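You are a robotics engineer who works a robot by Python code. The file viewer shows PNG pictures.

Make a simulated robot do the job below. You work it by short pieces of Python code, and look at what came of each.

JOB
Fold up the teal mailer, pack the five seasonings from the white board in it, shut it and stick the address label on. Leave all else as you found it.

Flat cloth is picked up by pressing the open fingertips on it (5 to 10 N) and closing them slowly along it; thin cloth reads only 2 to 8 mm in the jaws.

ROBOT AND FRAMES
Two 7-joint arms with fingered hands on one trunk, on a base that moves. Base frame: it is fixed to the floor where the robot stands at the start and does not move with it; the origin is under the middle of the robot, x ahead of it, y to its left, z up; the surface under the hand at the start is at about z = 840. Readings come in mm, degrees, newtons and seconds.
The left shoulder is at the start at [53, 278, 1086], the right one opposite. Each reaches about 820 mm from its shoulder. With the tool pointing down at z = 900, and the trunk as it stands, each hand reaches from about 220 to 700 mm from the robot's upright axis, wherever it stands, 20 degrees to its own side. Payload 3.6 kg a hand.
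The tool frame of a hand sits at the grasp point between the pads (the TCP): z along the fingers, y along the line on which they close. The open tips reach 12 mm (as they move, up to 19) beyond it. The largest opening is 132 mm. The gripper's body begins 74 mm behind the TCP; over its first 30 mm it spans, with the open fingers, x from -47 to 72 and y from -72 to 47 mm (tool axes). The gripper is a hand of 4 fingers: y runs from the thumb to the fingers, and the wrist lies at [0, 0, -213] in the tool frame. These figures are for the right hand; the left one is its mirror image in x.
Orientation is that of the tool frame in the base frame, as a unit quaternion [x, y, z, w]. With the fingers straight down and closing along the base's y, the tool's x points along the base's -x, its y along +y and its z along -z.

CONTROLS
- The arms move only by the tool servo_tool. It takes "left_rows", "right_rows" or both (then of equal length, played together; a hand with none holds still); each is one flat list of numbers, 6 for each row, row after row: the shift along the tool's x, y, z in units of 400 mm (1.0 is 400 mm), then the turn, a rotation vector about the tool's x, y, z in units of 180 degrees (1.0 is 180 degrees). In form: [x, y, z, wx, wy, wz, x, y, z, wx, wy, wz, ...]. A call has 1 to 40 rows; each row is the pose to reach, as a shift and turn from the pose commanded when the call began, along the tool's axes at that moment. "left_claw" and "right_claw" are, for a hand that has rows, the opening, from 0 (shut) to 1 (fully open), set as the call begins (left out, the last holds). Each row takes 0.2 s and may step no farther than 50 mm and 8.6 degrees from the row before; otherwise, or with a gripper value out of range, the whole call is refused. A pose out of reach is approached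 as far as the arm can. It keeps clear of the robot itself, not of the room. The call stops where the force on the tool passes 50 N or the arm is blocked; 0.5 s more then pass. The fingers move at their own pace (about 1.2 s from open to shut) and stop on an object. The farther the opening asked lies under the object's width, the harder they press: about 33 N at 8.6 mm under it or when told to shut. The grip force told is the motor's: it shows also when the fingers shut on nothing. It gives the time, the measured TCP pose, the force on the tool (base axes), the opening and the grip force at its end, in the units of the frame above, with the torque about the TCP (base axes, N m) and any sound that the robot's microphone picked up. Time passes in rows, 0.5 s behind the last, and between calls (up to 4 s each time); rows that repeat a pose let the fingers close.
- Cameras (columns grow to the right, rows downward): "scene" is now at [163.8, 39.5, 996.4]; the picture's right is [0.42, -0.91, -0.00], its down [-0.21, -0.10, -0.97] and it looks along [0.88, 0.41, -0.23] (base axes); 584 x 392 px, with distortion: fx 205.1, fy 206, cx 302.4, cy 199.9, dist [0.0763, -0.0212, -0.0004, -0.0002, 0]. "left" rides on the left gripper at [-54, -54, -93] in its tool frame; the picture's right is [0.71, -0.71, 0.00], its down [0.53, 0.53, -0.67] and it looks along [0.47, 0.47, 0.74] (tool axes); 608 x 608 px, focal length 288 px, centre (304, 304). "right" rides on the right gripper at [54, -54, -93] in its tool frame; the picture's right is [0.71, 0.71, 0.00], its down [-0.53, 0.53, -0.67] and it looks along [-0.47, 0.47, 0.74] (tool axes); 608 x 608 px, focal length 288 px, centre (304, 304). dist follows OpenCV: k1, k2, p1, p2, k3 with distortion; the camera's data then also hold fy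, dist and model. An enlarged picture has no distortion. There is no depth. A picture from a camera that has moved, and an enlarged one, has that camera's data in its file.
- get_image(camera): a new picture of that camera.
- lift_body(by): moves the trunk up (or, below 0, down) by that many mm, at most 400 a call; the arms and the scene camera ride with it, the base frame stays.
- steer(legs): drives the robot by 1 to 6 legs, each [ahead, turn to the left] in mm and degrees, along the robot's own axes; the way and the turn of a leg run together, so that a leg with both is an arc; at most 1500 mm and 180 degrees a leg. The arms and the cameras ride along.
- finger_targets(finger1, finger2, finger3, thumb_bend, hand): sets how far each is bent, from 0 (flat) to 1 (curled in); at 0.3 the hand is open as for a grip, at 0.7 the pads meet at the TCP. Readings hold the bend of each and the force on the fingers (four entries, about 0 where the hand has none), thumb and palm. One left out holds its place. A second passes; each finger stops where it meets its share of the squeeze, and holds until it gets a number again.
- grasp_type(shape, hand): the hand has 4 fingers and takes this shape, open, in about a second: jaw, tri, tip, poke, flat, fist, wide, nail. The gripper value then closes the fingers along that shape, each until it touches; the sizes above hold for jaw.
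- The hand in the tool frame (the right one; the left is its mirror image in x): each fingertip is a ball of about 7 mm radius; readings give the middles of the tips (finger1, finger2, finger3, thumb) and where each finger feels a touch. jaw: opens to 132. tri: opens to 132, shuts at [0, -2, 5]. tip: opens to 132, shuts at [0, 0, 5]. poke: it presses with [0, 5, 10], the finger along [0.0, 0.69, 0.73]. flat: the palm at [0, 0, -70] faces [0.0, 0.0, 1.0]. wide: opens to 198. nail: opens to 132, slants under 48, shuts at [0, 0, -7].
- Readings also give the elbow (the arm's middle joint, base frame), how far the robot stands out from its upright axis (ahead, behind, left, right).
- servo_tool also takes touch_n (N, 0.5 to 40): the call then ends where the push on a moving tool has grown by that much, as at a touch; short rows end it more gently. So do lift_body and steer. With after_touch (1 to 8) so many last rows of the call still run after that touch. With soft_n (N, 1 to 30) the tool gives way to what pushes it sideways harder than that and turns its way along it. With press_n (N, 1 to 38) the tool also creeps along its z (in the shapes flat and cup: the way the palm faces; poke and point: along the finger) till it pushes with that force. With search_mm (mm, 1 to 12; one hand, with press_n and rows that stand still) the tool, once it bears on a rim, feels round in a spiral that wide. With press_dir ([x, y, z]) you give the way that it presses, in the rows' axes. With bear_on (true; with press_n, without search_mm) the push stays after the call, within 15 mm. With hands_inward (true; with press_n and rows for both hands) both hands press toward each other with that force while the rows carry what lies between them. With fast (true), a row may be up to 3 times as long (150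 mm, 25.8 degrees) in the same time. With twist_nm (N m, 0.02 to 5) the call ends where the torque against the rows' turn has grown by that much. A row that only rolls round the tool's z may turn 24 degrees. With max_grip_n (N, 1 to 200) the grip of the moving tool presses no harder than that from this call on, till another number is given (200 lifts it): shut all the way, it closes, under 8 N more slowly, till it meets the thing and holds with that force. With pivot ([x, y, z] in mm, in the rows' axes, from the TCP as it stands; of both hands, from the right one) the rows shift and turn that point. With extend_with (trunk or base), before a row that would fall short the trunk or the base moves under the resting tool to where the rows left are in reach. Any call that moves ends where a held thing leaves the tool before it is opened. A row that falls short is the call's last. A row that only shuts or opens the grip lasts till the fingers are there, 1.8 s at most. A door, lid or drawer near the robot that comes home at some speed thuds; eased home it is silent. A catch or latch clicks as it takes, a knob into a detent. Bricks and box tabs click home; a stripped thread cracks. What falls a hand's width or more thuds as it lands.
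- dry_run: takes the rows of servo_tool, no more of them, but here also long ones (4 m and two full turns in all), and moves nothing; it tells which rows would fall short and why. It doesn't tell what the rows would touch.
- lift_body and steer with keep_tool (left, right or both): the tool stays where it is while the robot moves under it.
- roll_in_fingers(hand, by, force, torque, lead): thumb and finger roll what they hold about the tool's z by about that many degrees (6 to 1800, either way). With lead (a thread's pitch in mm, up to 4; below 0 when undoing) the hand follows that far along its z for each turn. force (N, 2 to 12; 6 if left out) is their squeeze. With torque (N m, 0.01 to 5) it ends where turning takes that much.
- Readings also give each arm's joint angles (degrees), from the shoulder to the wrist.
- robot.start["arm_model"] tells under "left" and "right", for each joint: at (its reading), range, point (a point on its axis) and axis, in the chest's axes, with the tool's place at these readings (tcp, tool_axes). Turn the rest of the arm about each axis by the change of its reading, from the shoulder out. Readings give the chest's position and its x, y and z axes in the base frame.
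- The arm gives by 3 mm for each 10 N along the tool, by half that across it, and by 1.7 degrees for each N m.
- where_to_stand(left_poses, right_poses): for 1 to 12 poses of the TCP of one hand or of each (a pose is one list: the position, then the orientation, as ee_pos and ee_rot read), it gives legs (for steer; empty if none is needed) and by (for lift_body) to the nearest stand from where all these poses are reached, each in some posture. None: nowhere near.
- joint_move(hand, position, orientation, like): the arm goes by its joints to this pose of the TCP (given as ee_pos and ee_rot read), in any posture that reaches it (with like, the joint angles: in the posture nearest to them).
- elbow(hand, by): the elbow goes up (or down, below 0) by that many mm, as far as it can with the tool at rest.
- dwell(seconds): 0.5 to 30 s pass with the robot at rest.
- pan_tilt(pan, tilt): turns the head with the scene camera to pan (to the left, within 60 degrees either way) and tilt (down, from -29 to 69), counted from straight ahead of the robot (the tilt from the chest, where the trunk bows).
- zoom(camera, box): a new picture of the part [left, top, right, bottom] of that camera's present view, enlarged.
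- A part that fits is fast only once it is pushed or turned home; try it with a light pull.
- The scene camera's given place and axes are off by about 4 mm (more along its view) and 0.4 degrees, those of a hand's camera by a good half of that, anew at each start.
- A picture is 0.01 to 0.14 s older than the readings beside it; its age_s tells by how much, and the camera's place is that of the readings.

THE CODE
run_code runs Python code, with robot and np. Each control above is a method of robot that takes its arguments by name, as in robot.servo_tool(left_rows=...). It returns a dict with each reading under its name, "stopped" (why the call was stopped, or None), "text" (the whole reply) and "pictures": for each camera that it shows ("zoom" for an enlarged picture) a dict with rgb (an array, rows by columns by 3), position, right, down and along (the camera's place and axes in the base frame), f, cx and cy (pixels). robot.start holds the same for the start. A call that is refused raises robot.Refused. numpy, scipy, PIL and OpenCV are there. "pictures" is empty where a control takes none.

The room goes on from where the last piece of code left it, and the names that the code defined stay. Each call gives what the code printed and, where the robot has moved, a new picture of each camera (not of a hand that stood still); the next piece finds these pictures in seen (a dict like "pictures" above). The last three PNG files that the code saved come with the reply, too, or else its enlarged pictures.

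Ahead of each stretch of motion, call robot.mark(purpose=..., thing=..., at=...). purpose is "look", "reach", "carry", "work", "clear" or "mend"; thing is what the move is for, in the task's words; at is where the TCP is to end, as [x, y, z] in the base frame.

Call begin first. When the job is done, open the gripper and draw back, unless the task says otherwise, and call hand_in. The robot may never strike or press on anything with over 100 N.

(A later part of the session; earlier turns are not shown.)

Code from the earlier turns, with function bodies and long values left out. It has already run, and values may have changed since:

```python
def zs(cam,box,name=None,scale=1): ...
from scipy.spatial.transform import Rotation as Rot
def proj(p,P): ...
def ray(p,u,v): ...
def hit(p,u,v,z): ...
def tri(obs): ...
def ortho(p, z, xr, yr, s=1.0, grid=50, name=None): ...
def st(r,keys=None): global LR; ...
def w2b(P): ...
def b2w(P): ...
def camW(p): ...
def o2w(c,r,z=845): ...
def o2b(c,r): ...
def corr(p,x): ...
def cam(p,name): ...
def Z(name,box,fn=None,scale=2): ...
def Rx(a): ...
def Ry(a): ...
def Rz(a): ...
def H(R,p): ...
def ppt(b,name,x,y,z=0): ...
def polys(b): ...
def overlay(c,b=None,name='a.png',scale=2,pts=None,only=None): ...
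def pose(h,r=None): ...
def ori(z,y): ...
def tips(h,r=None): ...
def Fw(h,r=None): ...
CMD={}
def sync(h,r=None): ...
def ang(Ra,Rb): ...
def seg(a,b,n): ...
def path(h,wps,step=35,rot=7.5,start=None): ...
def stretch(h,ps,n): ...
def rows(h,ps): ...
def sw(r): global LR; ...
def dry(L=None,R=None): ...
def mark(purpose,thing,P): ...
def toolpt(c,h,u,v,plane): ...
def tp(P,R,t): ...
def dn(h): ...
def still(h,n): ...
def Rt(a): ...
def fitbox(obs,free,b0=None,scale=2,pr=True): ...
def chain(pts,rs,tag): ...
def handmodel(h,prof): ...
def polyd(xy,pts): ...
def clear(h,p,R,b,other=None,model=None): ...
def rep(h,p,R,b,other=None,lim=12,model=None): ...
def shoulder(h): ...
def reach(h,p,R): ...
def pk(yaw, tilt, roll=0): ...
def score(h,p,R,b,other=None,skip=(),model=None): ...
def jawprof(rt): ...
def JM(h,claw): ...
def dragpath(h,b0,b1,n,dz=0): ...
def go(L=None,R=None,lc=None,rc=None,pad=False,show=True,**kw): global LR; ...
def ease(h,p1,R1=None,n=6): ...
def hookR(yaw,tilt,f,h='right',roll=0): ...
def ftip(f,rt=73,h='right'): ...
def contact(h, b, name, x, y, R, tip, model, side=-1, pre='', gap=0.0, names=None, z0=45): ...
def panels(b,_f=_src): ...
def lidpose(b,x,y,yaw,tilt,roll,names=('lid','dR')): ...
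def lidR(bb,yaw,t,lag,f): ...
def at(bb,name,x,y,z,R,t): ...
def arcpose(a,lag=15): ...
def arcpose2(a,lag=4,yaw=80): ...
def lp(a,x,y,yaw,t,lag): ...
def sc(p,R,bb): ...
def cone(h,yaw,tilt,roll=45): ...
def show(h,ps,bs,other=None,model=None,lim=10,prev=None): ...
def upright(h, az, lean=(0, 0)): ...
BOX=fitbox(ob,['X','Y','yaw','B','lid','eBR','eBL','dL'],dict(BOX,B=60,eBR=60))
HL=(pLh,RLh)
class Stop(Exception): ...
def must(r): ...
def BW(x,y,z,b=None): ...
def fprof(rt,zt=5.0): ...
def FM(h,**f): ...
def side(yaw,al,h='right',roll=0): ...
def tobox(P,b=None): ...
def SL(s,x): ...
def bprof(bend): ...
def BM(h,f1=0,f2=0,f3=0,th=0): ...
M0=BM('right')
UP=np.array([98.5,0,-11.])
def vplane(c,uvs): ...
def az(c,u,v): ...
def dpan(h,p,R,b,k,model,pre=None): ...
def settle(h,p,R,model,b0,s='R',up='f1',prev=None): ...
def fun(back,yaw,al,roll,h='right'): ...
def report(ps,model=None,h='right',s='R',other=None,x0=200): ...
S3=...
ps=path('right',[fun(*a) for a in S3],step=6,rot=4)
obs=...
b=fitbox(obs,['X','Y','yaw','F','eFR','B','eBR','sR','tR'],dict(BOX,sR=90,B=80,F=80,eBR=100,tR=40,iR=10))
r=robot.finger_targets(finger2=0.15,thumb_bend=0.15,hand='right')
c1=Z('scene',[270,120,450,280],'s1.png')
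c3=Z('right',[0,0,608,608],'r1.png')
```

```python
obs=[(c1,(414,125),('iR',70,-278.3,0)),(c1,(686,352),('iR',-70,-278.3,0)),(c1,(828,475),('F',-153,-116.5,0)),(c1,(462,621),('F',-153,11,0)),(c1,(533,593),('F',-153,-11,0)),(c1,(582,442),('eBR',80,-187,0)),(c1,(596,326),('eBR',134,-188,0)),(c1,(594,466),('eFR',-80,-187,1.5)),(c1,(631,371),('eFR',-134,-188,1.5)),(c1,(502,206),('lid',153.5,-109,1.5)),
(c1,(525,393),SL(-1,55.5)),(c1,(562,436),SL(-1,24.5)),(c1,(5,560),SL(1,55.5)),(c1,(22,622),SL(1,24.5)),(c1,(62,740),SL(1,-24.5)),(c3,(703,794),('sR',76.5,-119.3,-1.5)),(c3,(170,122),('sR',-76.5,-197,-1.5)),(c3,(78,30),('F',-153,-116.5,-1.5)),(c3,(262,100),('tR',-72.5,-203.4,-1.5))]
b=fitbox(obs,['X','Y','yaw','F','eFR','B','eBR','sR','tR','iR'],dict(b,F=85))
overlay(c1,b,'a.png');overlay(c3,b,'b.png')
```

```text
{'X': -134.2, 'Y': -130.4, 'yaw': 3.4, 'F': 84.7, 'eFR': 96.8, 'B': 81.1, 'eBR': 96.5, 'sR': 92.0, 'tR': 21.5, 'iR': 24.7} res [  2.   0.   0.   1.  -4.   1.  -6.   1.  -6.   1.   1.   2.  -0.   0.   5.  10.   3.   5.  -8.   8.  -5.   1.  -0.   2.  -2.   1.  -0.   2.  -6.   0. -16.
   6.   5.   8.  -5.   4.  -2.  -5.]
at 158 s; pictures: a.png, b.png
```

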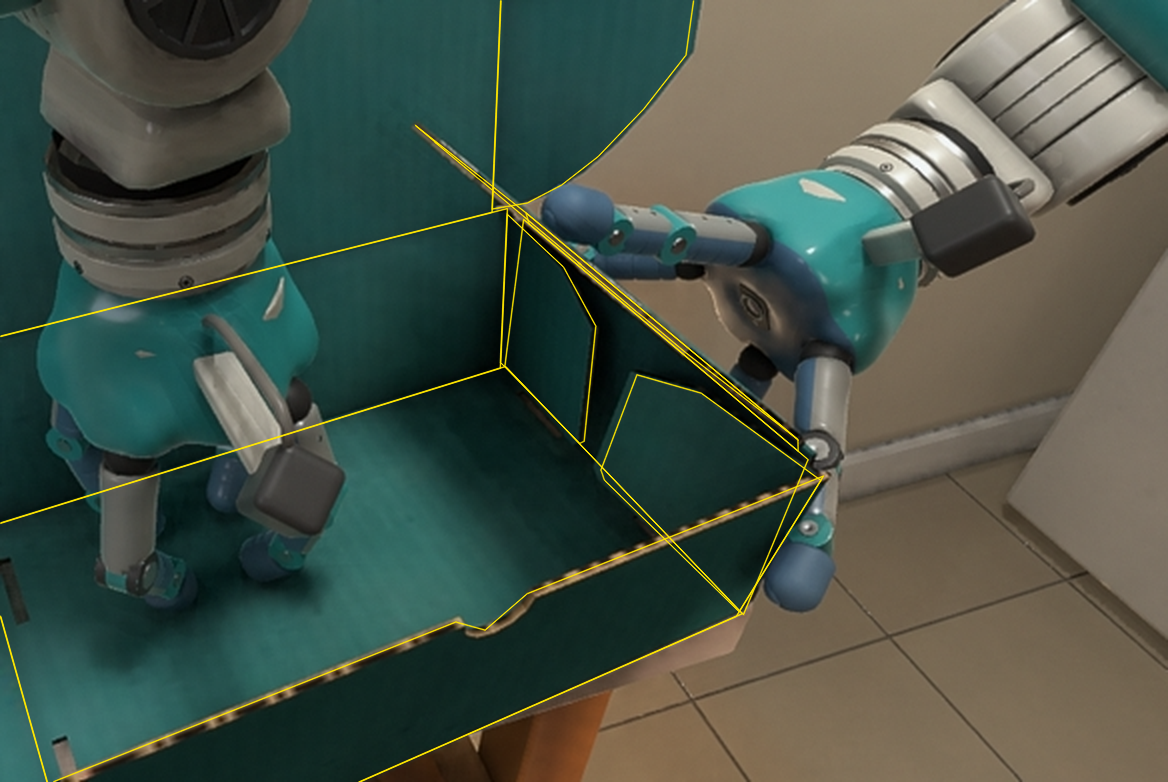

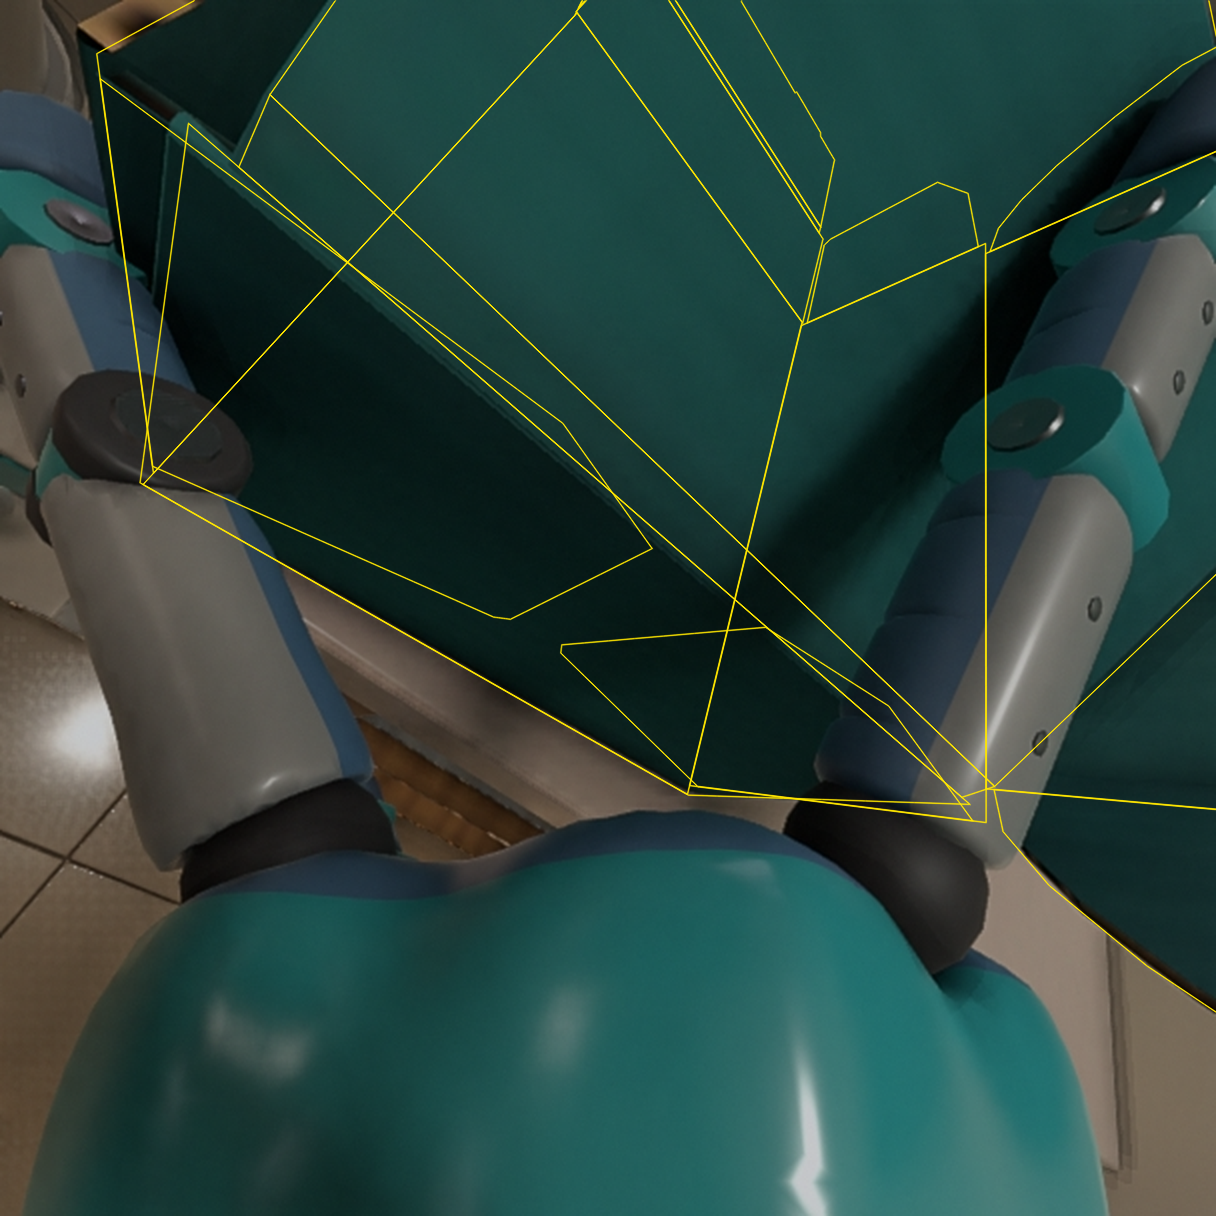

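```python
mark('work','right inner wall of the mailer',pose('right')[0])
r=robot.finger_targets(finger1=0.3,finger2=0.18,hand='right');sw(r)
print(r['right_fingertips'],r['right_bend'],tobox(tips('right')).round(0))
c1=Z('scene',[270,120,450,280],'s1.png')
c3=Z('right',[0,0,608,608],'r1.png')
```

```text
t=159.2 stopped=None chestz=1255.3
 l: p[-105.7  -81.4  854.9] z[ 0.02 -0.02 -1.  ] y[ 0.74 -0.67  0.02] F[-1.4  3.7 28.2] w31.4 ff[4.6, 0.1, 4.6, 0.0, 19.7, 0.0] q[  85   -5 -101   56  -86   61 -147]
 r: p[-126.5 -230.5  880. ] z[-0.04  0.9  -0.43] y[1.   0.05 0.  ] F[ 1.7 -7.7  0.7] w116.5 ff[1.8, 5.5, 0.0, 0.1, 3.7, 0.0] q[  68   62 -124   86   23   50  119]
 >> left_mean force: [-2.42, 2.51, 28.66]
 >> left_still pressing with: 28
 >> left_touch: [[-22.4, -4.5, 12.6], -, [22.6, -4.0, 12.6], [-0.3, -23.3, 12.6]]
 >> right_mean force: [4.38, -6.72, 0.93]
 >> right_touch: [[92.8, 0.6, -4.3], [1.3, 81.9, -22.1], -, [2.7, -77.7, -22.2]]
[[95.1, 0.8, -9.0], [-0.3, 95.2, -8.6], [-98.8, 0.1, -10.9], [0.6, -91.1, -6.4]] [0.05, 0.08, 0.0, 0.0] [[   2.  -67.  128.]
 [  97. -109.   42.]
 [   1. -153.  -46.]
 [ -90. -105.   42.]]
at 159 s; pictures: scene, right, s1.png, r1.png
```

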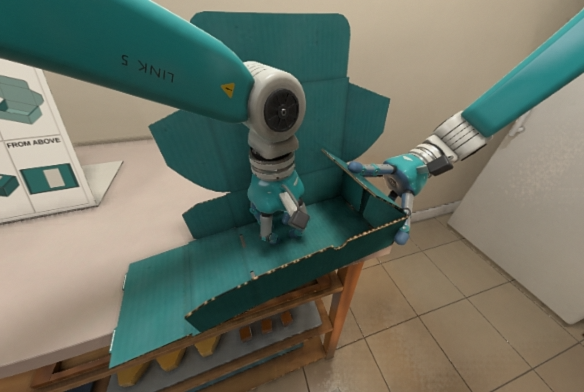

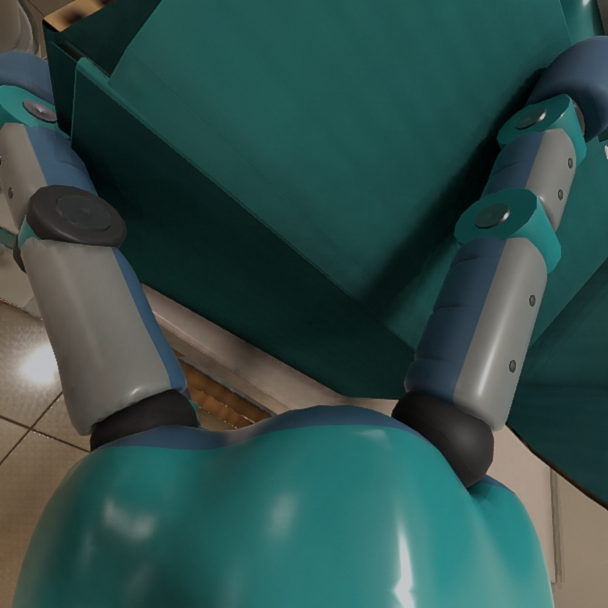

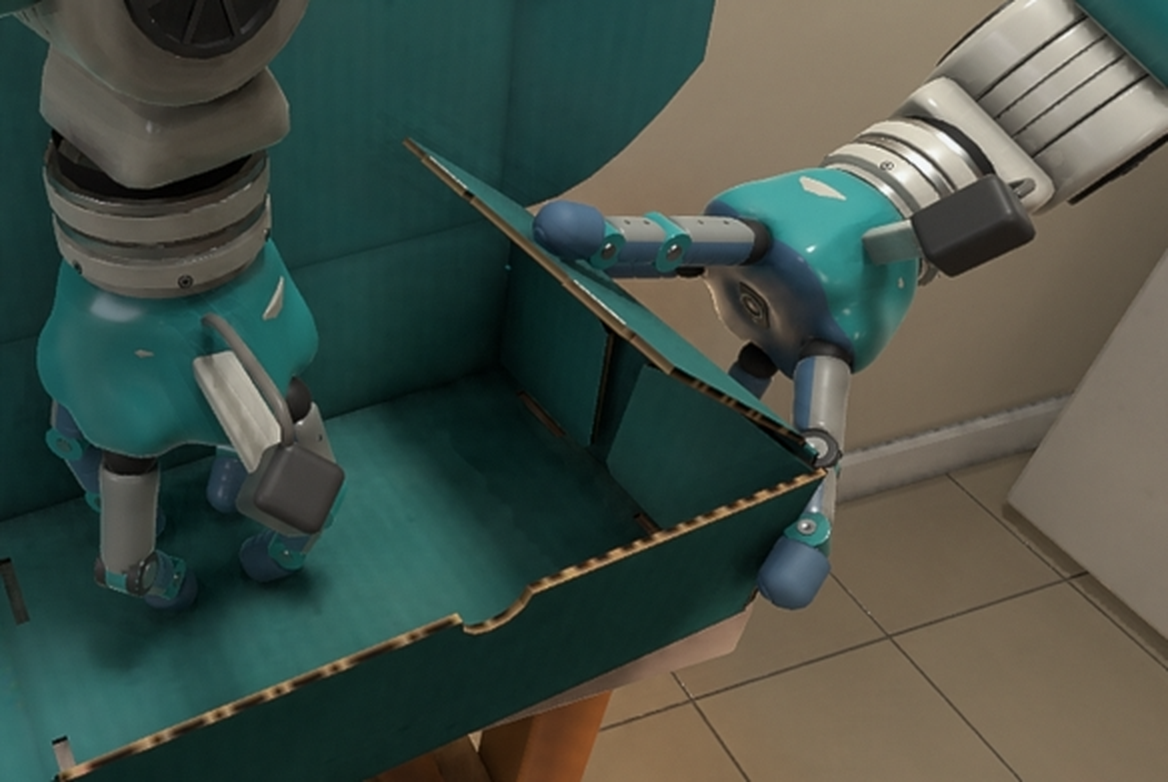

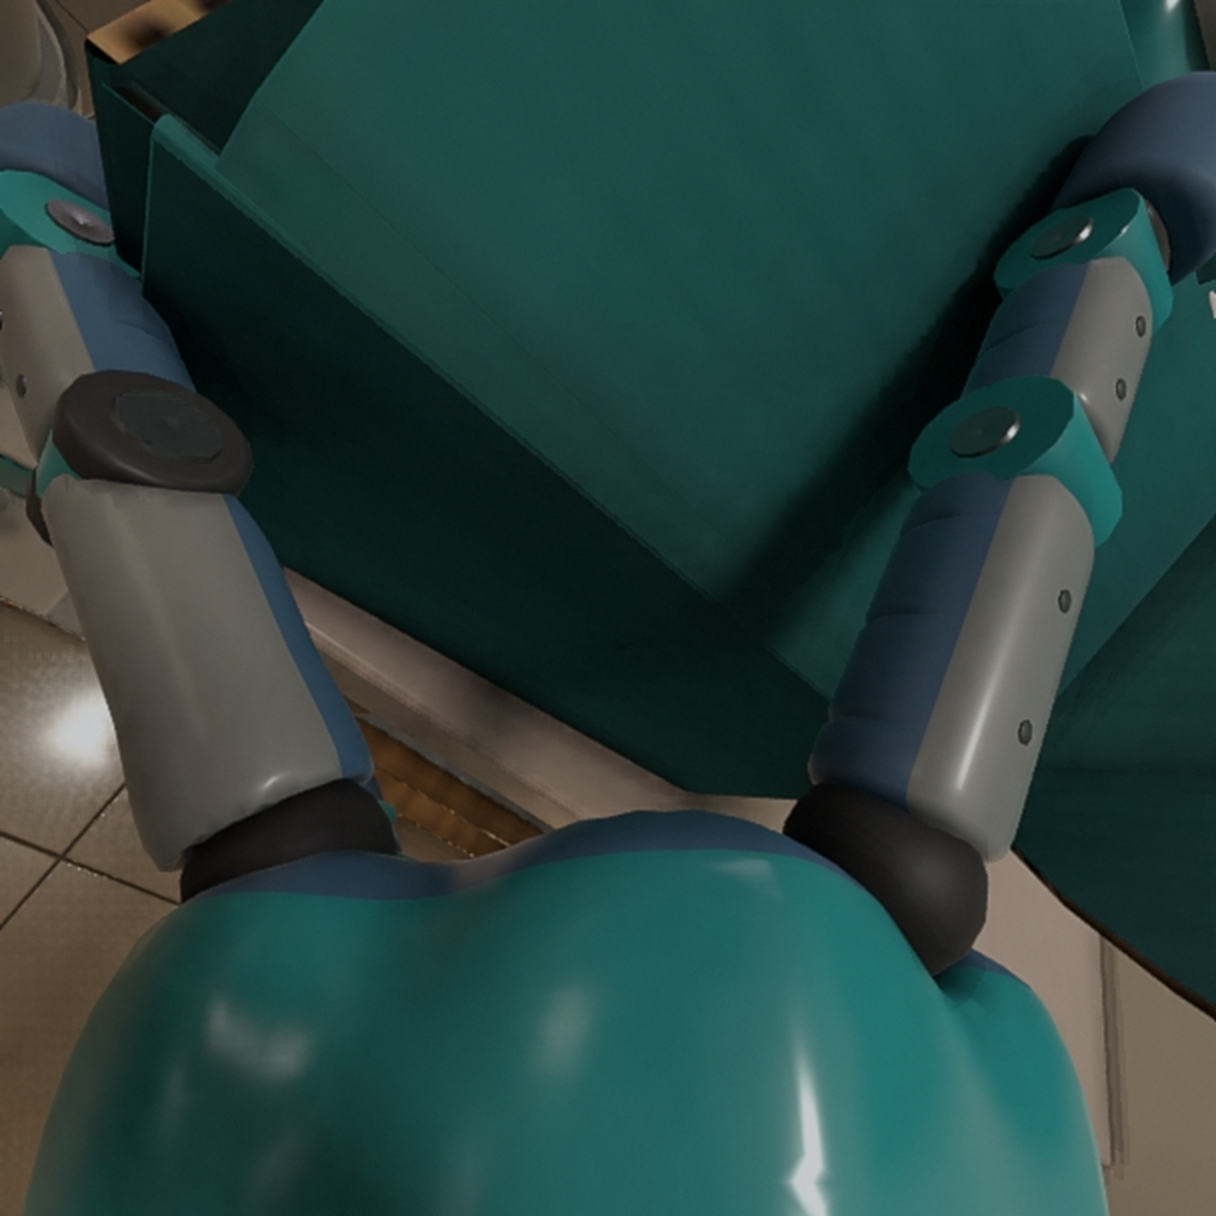

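```python
PV=np.array([0,0,-22.])
def tiltabout(h,da,n,shift=(0,0,0),pv=PV,sgn=-1):
    p,R=CMD[h];P=p+R@pv;ax=Rz(BOX['yaw'])@np.array([1.0,0,0]);o=[]
    for t in np.arange(1,n+1)/n:
        Rn=Rot.from_rotvec(ax*np.radians(sgn*da*t)).as_matrix()@R
        o.append((tp(P+Rz(BOX['yaw'])@np.array(shift)*t,Rn,pv),Rn))
    return o
ps=tiltabout('right',11,7,shift=(0,-1,-2))
print(ps[-1][1][:,2],tobox(ps[-1][0]+ps[-1][1]@UP),rep('right',*ps[-1],dict(b,B=85,tR=38,iR=38),model=M0,lim=25))
mark('work','right inner wall of the mailer',ps[-1][0])
r=go(R=ps)
print(r['right_fingertips'],r['right_bend'],tobox(tips('right')).round(0))
c1=Z('scene',[270,120,450,280],'s1.png')
c3=Z('right',[0,0,608,608],'r1.png')
```

```text
[-0.04805987  0.79718814 -0.60181502] [ -0.         -45.82296412 119.8677151 ] eFR/thm:-5.6 F/thm:-5.5 B/f2m:-5.3 eBR/f2m:-4.9 sR/thm:-3.7 sR/f2m:-3.4 F/thd:-2.7
t=161.4 stopped=None chestz=1255.3
 l: p[-105.7  -81.4  854.8] z[ 0.02 -0.02 -1.  ] y[ 0.74 -0.67  0.02] F[-1.1  3.6 28.8] w31.9 ff[3.0, 0.1, 4.0, 0.1, 21.9, 0.1] q[  85   -5 -102   56  -86   62 -147]
 r: p[-127.1 -233.   876.4] z[-0.04  0.8  -0.6 ] y[1.   0.05 0.  ] F[ 2.3 -7.1  3.5] w115.4 ff[1.2, 4.7, 0.1, 0.0, 3.6, 0.0] q[  76   62 -130   94   20   37  123]
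 >> left_still pressing with: 28
 >> left_touch: [[-21.8, -4.3, 13.5], -, [22.0, -3.8, 13.3], [-0.4, -22.5, 11.7]]
 >> right_touch: [[90.9, 0.5, -2.0], [2.5, 80.5, -23.2], -, [2.0, -77.8, -24.0]]
 >> right joints allow a turn about the tool's z of: [60.0, -360.0]
[[94.9, -0.4, -7.5], [-0.3, 95.2, -8.6], [-98.8, 0.1, -10.9], [0.6, -91.1, -6.4]] [0.08, 0.07, 0.0, 0.0] [[   0.  -51.  115.]
 [  96. -110.   40.]
 [   1. -171.  -37.]
 [ -90. -107.   39.]]
at 162 s; pictures: scene, right, s1.png, r1.png
```

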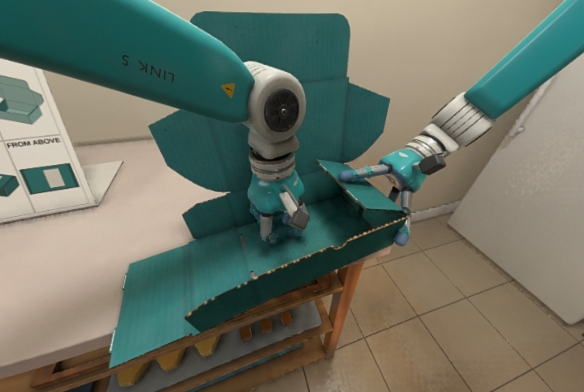

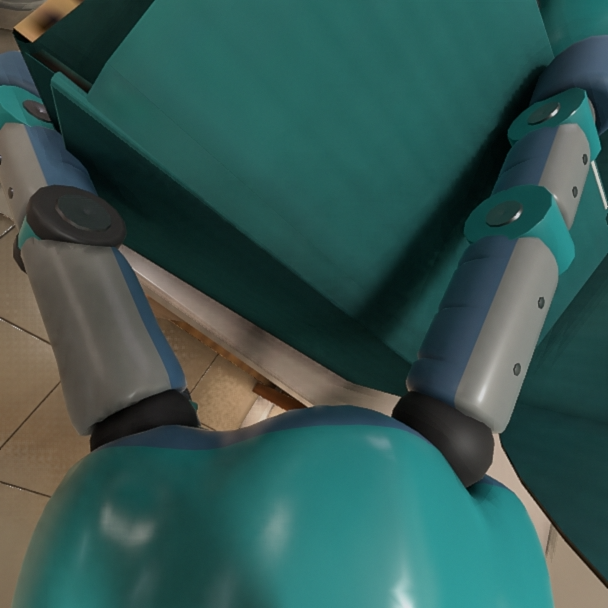

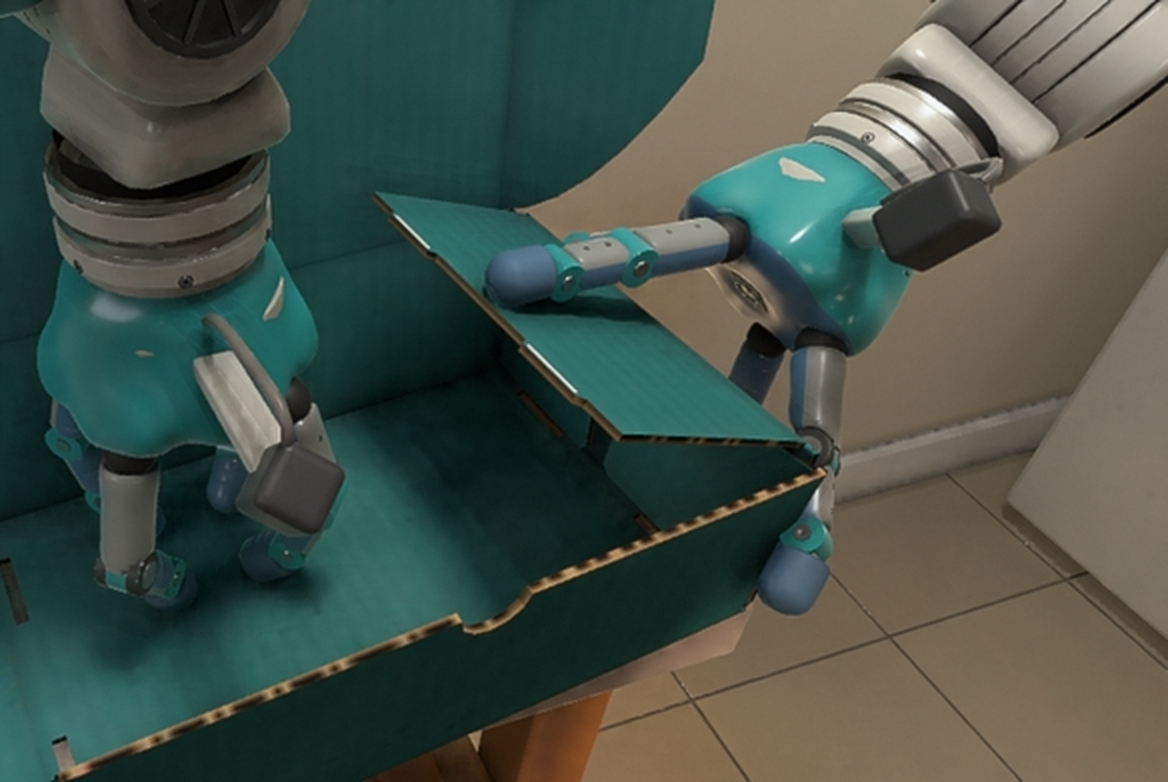

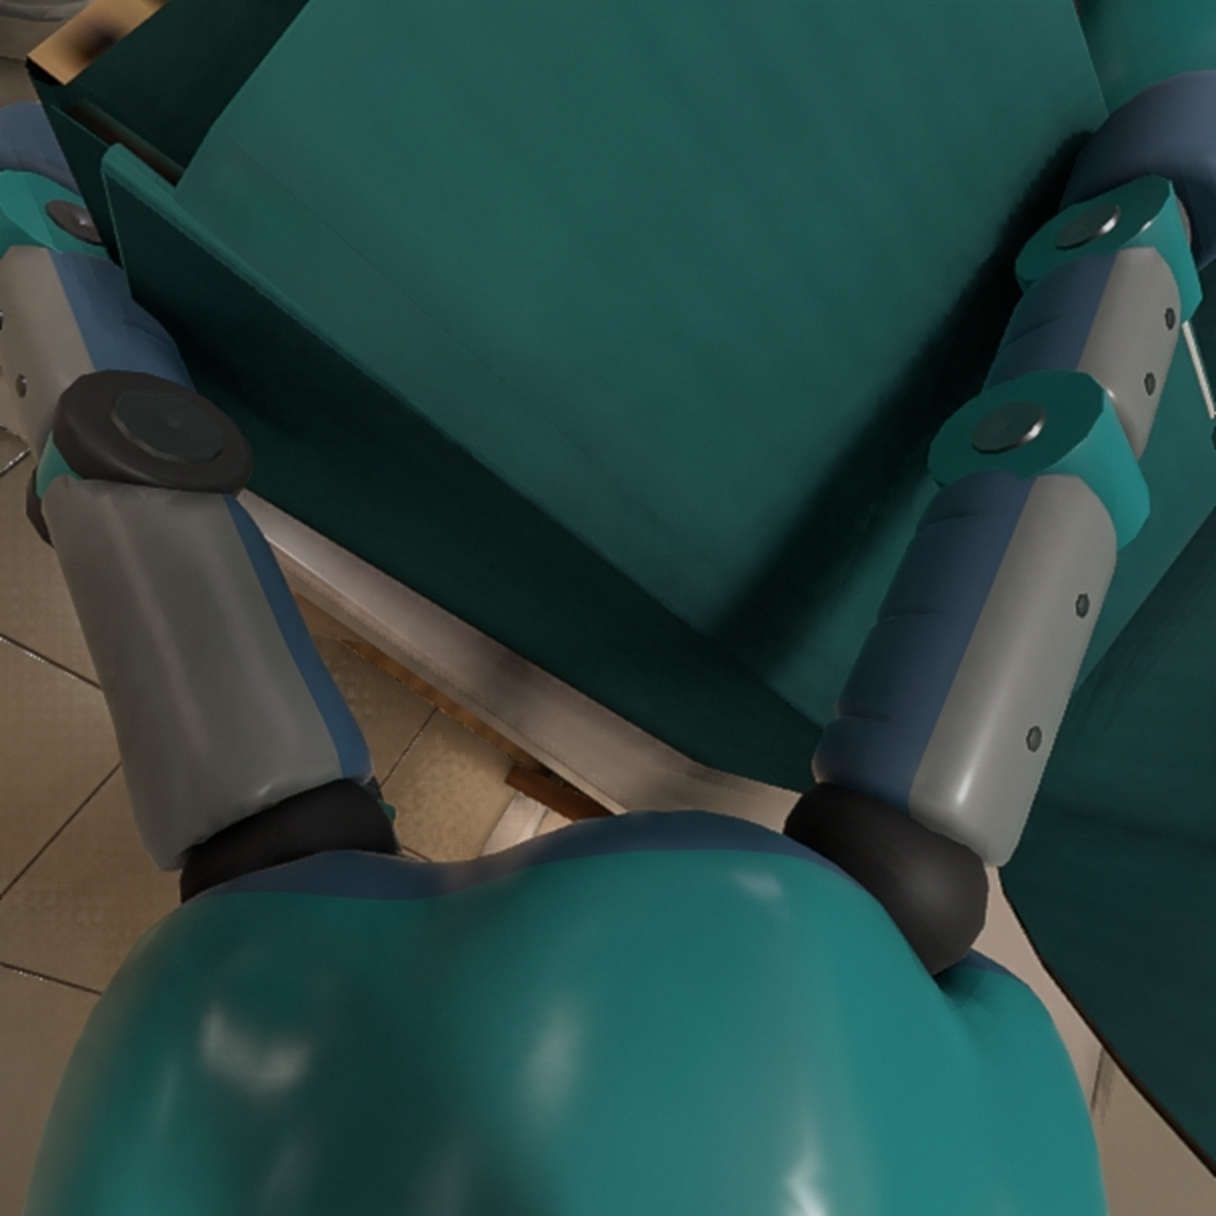

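```python
mark('work','right inner wall of the mailer',pose('right')[0])
r=robot.finger_targets(finger1=0.5,hand='right');sw(r)
print(r['right_fingertips'],r['right_bend'],tobox(tips('right')).round(0));print(r['text'])
c1=Z('scene',[270,120,450,280],'s1.png')
c3=Z('right',[0,0,608,608],'r1.png')
```

```text
t=162.4 stopped=None chestz=1255.3
 l: p[-105.7  -81.4  854.8] z[ 0.02 -0.02 -1.  ] y[ 0.74 -0.67  0.02] F[-1.   2.6 28.2] w31.9 ff[2.9, 0.1, 3.7, 0.0, 21.9, 0.1] q[  85   -5 -102   56  -86   62 -147]
 r: p[-126.8 -233.1  876.4] z[-0.04  0.8  -0.6 ] y[1.   0.05 0.01] F[ 1.9 -7.4  3.8] w113.9 ff[1.2, 6.7, 0.0, 0.1, 3.9, 0.0] q[  76   62 -130   94   20   37  123]
 >> left_mean force: [-1.97, 2.23, 28.46]
 >> left_still pressing with: 28
 >> left_touch: [[-21.6, -4.1, 13.1], -, [21.8, -4.3, 12.8], [0.5, -22.7, 11.8]]
 >> right_mean force: [5.06, -6.63, 3.24]
 >> right_touch: [[89.0, 0.3, -0.6], [2.0, 80.6, -22.6], -, [1.6, -76.8, -23.4]]
[[91.1, -0.1, -5.9], [-0.3, 95.2, -8.6], [-98.8, 0.1, -10.9], [0.2, -89.6, -6.4]] [0.11, 0.07, 0.0, 0.0] [[   1.  -52.  111.]
 [  96. -111.   40.]
 [   1. -171.  -37.]
 [ -89. -107.   38.]]
time: 162.4
left_ee_pos: [498.2, -151.4, 854.8]
left_ee_rot: [0.825, 0.565, 0.006, 0.01]
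left_contact_force: [-1.9, 2.1, 28.2]
left_mean force: [-1.97, 2.23, 28.46]
left_still pressing with: 28
left_wrist_torque: [0.25, 0.53, 0.0]
left_grip_width: 31.9
left_gripper_force: 0.0
left_shape: jaw
left_bend: [0.6, 0.6, 0.6, 0.6]
left_finger forces: [2.9, 0.1, 3.7, 0.0, 21.9, 0.1]
left_fingertips: [[-23.0, -0.2, 5.4], [0.5, 23.7, 5.0], [23.2, -0.2, 5.4], [0.1, -21.4, 4.8]]
left_touch: [[-21.6, -4.1, 13.1], -, [21.8, -4.3, 12.8], [0.5, -22.7, 11.8]]
left_joint angles: [84.9, -4.8, -101.5, 55.9, -85.7, 61.5, -146.7]
left_elbow: [319.1, 42.9, 1200.6]
right_ee_pos: [532.1, -300.8, 876.4]
right_ee_rot: [0.489, 0.75, 0.246, -0.371]
right_contact_force: [4.4, -6.3, 3.8]
right_mean force: [5.06, -6.63, 3.24]
right_wrist_torque: [0.13, 0.04, -0.11]
right_grip_width: 113.9
right_gripper_force: 5.5
right_shape: fingers
right_bend: [0.11, 0.07, 0.0, 0.0]
right_finger forces: [1.2, 6.7, 0.0, 0.1, 3.9, 0.0]
right_fingertips: [[91.1, -0.1, -5.9], [-0.3, 95.2, -8.6], [-98.8, 0.1, -10.9], [0.2, -89.6, -6.4]]
right_touch: [[89.0, 0.3, -0.6], [2.0, 80.6, -22.6], -, [1.6, -76.8, -23.4]]
right_joint angles: [76.4, 62.3, -129.7, 93.7, 20.0, 36.6, 123.4]
right_elbow: [525.1, -574.1, 1257.9]
trunk travel left (down, up): [-530.0, 145.0]
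robot x, y, heading: [86.9, -218.1, 23.0]
stands out: [483.0, 255.0, 358.0, 572.0]
chest position: [85.8, -220.0, 1255.3]
chest axes: [[0.9206, 0.3904, -0.005], [-0.3904, 0.9206, 0.0002], [0.0046, 0.0018, 1.0]]
head pan, tilt: [-23.9, 40.1]
at 162 s; pictures: scene, s1.png, r1.png
```

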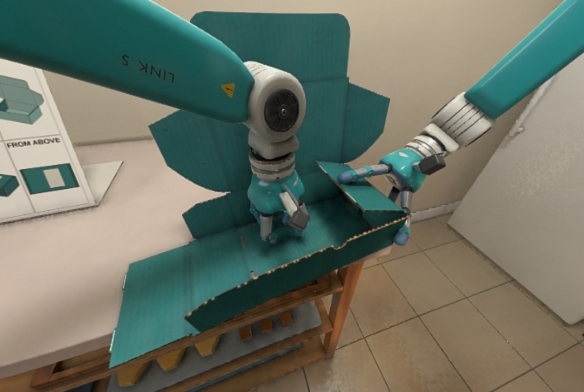

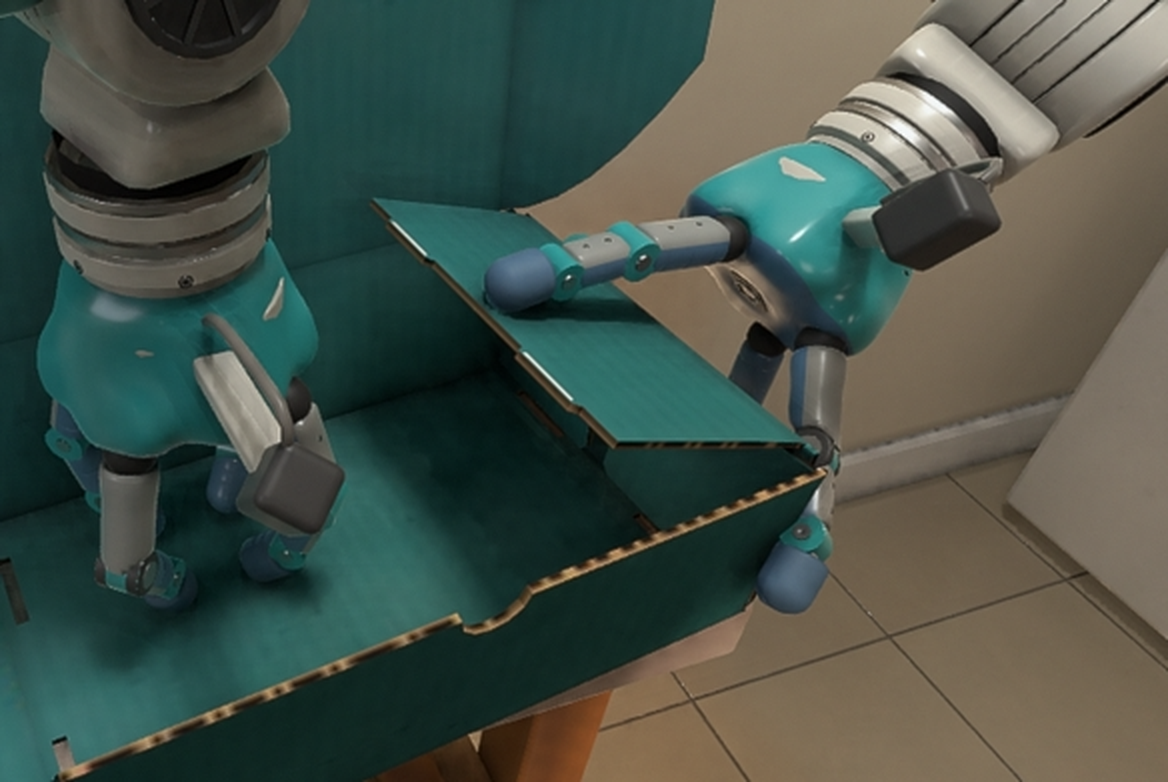

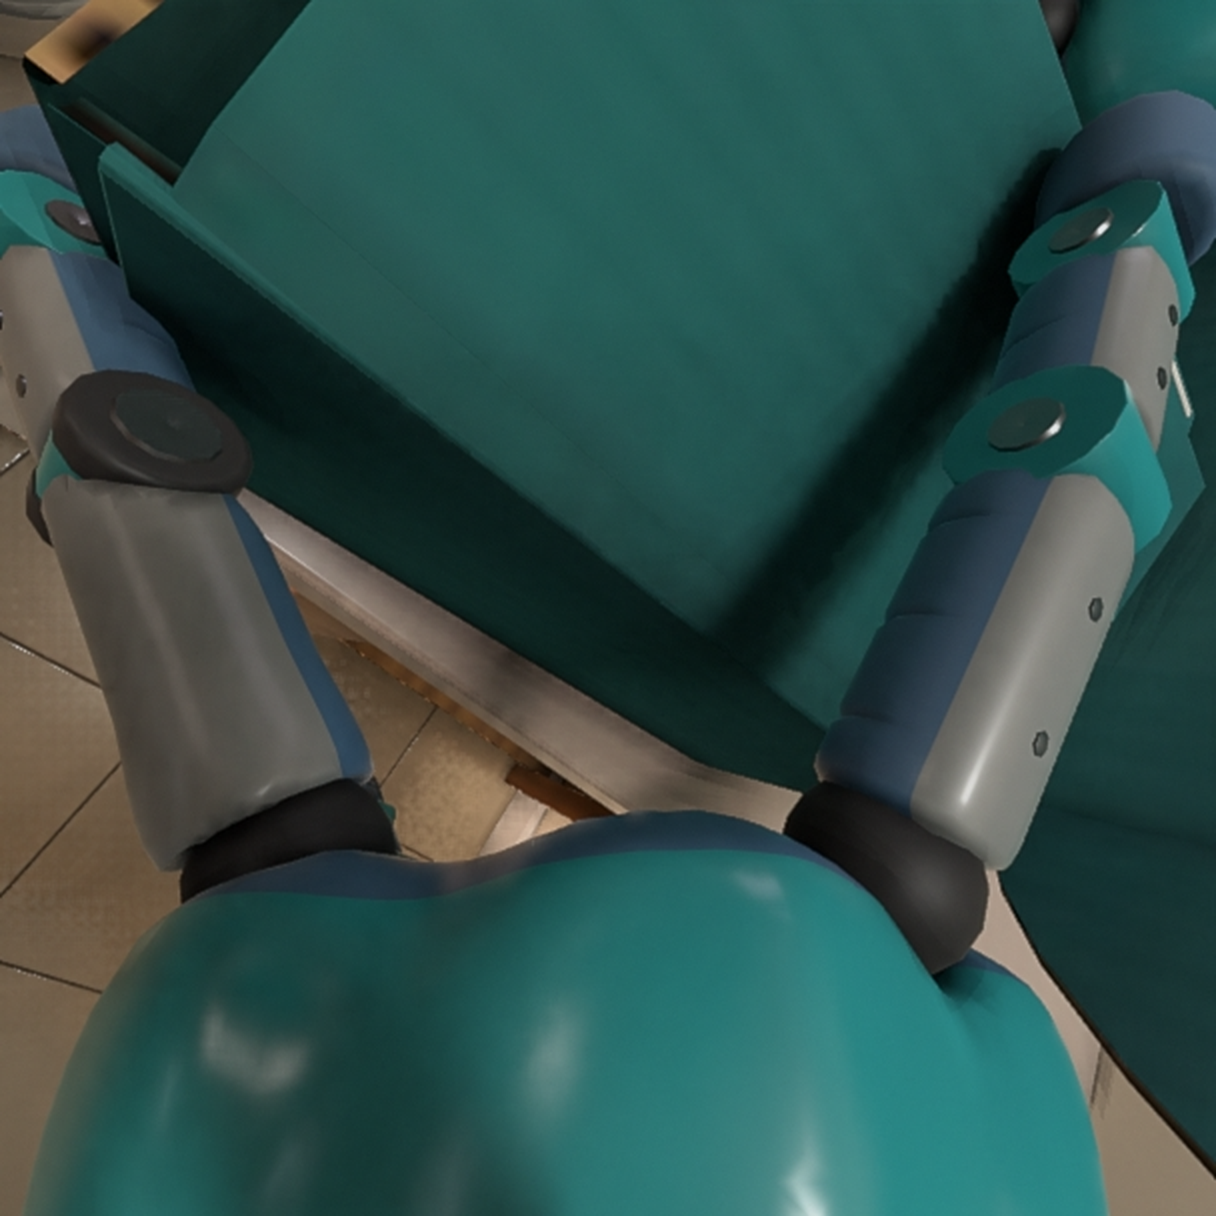

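```python
PV=np.array([0,0,-23.])
ps=tiltabout('right',21,8,shift=(0,-2,-2),pv=PV)
M1=BM('right',f1=0.09,f2=0.05,th=0.09)
for q in ps[3::4]: print(q[1][:,2].round(2),rep('right',*q,dict(b,B=84,tR=48,iR=48,dR=36),other=HL,model=M1,lim=25), dpan('right',*q,dict(b,B=84),'dR',M1))
mark('work','right inner wall of the mailer',ps[-1][0])
r=go(R=ps)
print(r['right_fingertips'],r['right_bend'],tobox(tips('right')).round(0))
c1=Z('scene',[270,120,450,280],'s1.png')
c3=Z('right',[0,0,608,608],'r1.png')
c2=Z('left',[0,200,400,608],'l1.png')
```

```text
[-0.04  0.67 -0.74] eFR/thm:-8.3 F/thm:-7.7 eBR/f2m:-7.7 sR/thm:-7.1 B/f2m:-6.8 F/thd:-6.5 sR/f2m:-5.6 13.072669820499229
[-0.03  0.53 -0.85] eFR/thm:-8.3 eBR/f2m:-7.5 F/thm:-7.4 sR/thm:-7.0 F/thd:-6.4 B/f2m:-6.3 sR/f2m:-5.6 10.842317904792313
t=164.5 stopped=None chestz=1255.3
 l: p[-105.7  -81.4  855.2] z[ 0.02 -0.01 -1.  ] y[ 0.75 -0.67  0.02] F[-1.4  1.8 30.6] w30.2 ff[3.6, 0.0, 9.7, 0.1, 15.8, 0.1] q[  85   -5 -102   56  -86   61 -146]
 r: p[-125.1 -239.7  868.6] z[-0.03  0.53 -0.85] y[1.   0.05 0.  ] F[ 2.4 -7.8  4.4] w113.2 ff[1.3, 5.4, 0.0, 0.0, 3.7, 0.0] q[  92   55 -144  103   17   17  134]
 >> left_still pressing with: 28
 >> left_touch: [[-22.0, -3.6, 13.2], -, [21.6, -4.1, 13.5], [0.0, -23.1, 13.2]]
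 >> right_touch: [[88.1, -0.8, -1.8], [3.1, 80.5, -23.4], -, [2.9, -75.5, -25.8]]
 >> right joints allow a turn about the tool's z of: [40.0, -360.0]
[[91.1, -0.1, -5.9], [0.0, 93.1, -7.8], [-98.8, 0.1, -10.9], [-0.3, -89.6, -5.5]] [0.11, 0.08, 0.0, 0.0] [[   2.  -36.   81.]
 [  95. -114.   34.]
 [   2. -199.  -16.]
 [ -87. -112.   31.]]
at 164 s; pictures: scene, right, s1.png, r1.png, l1.png
```

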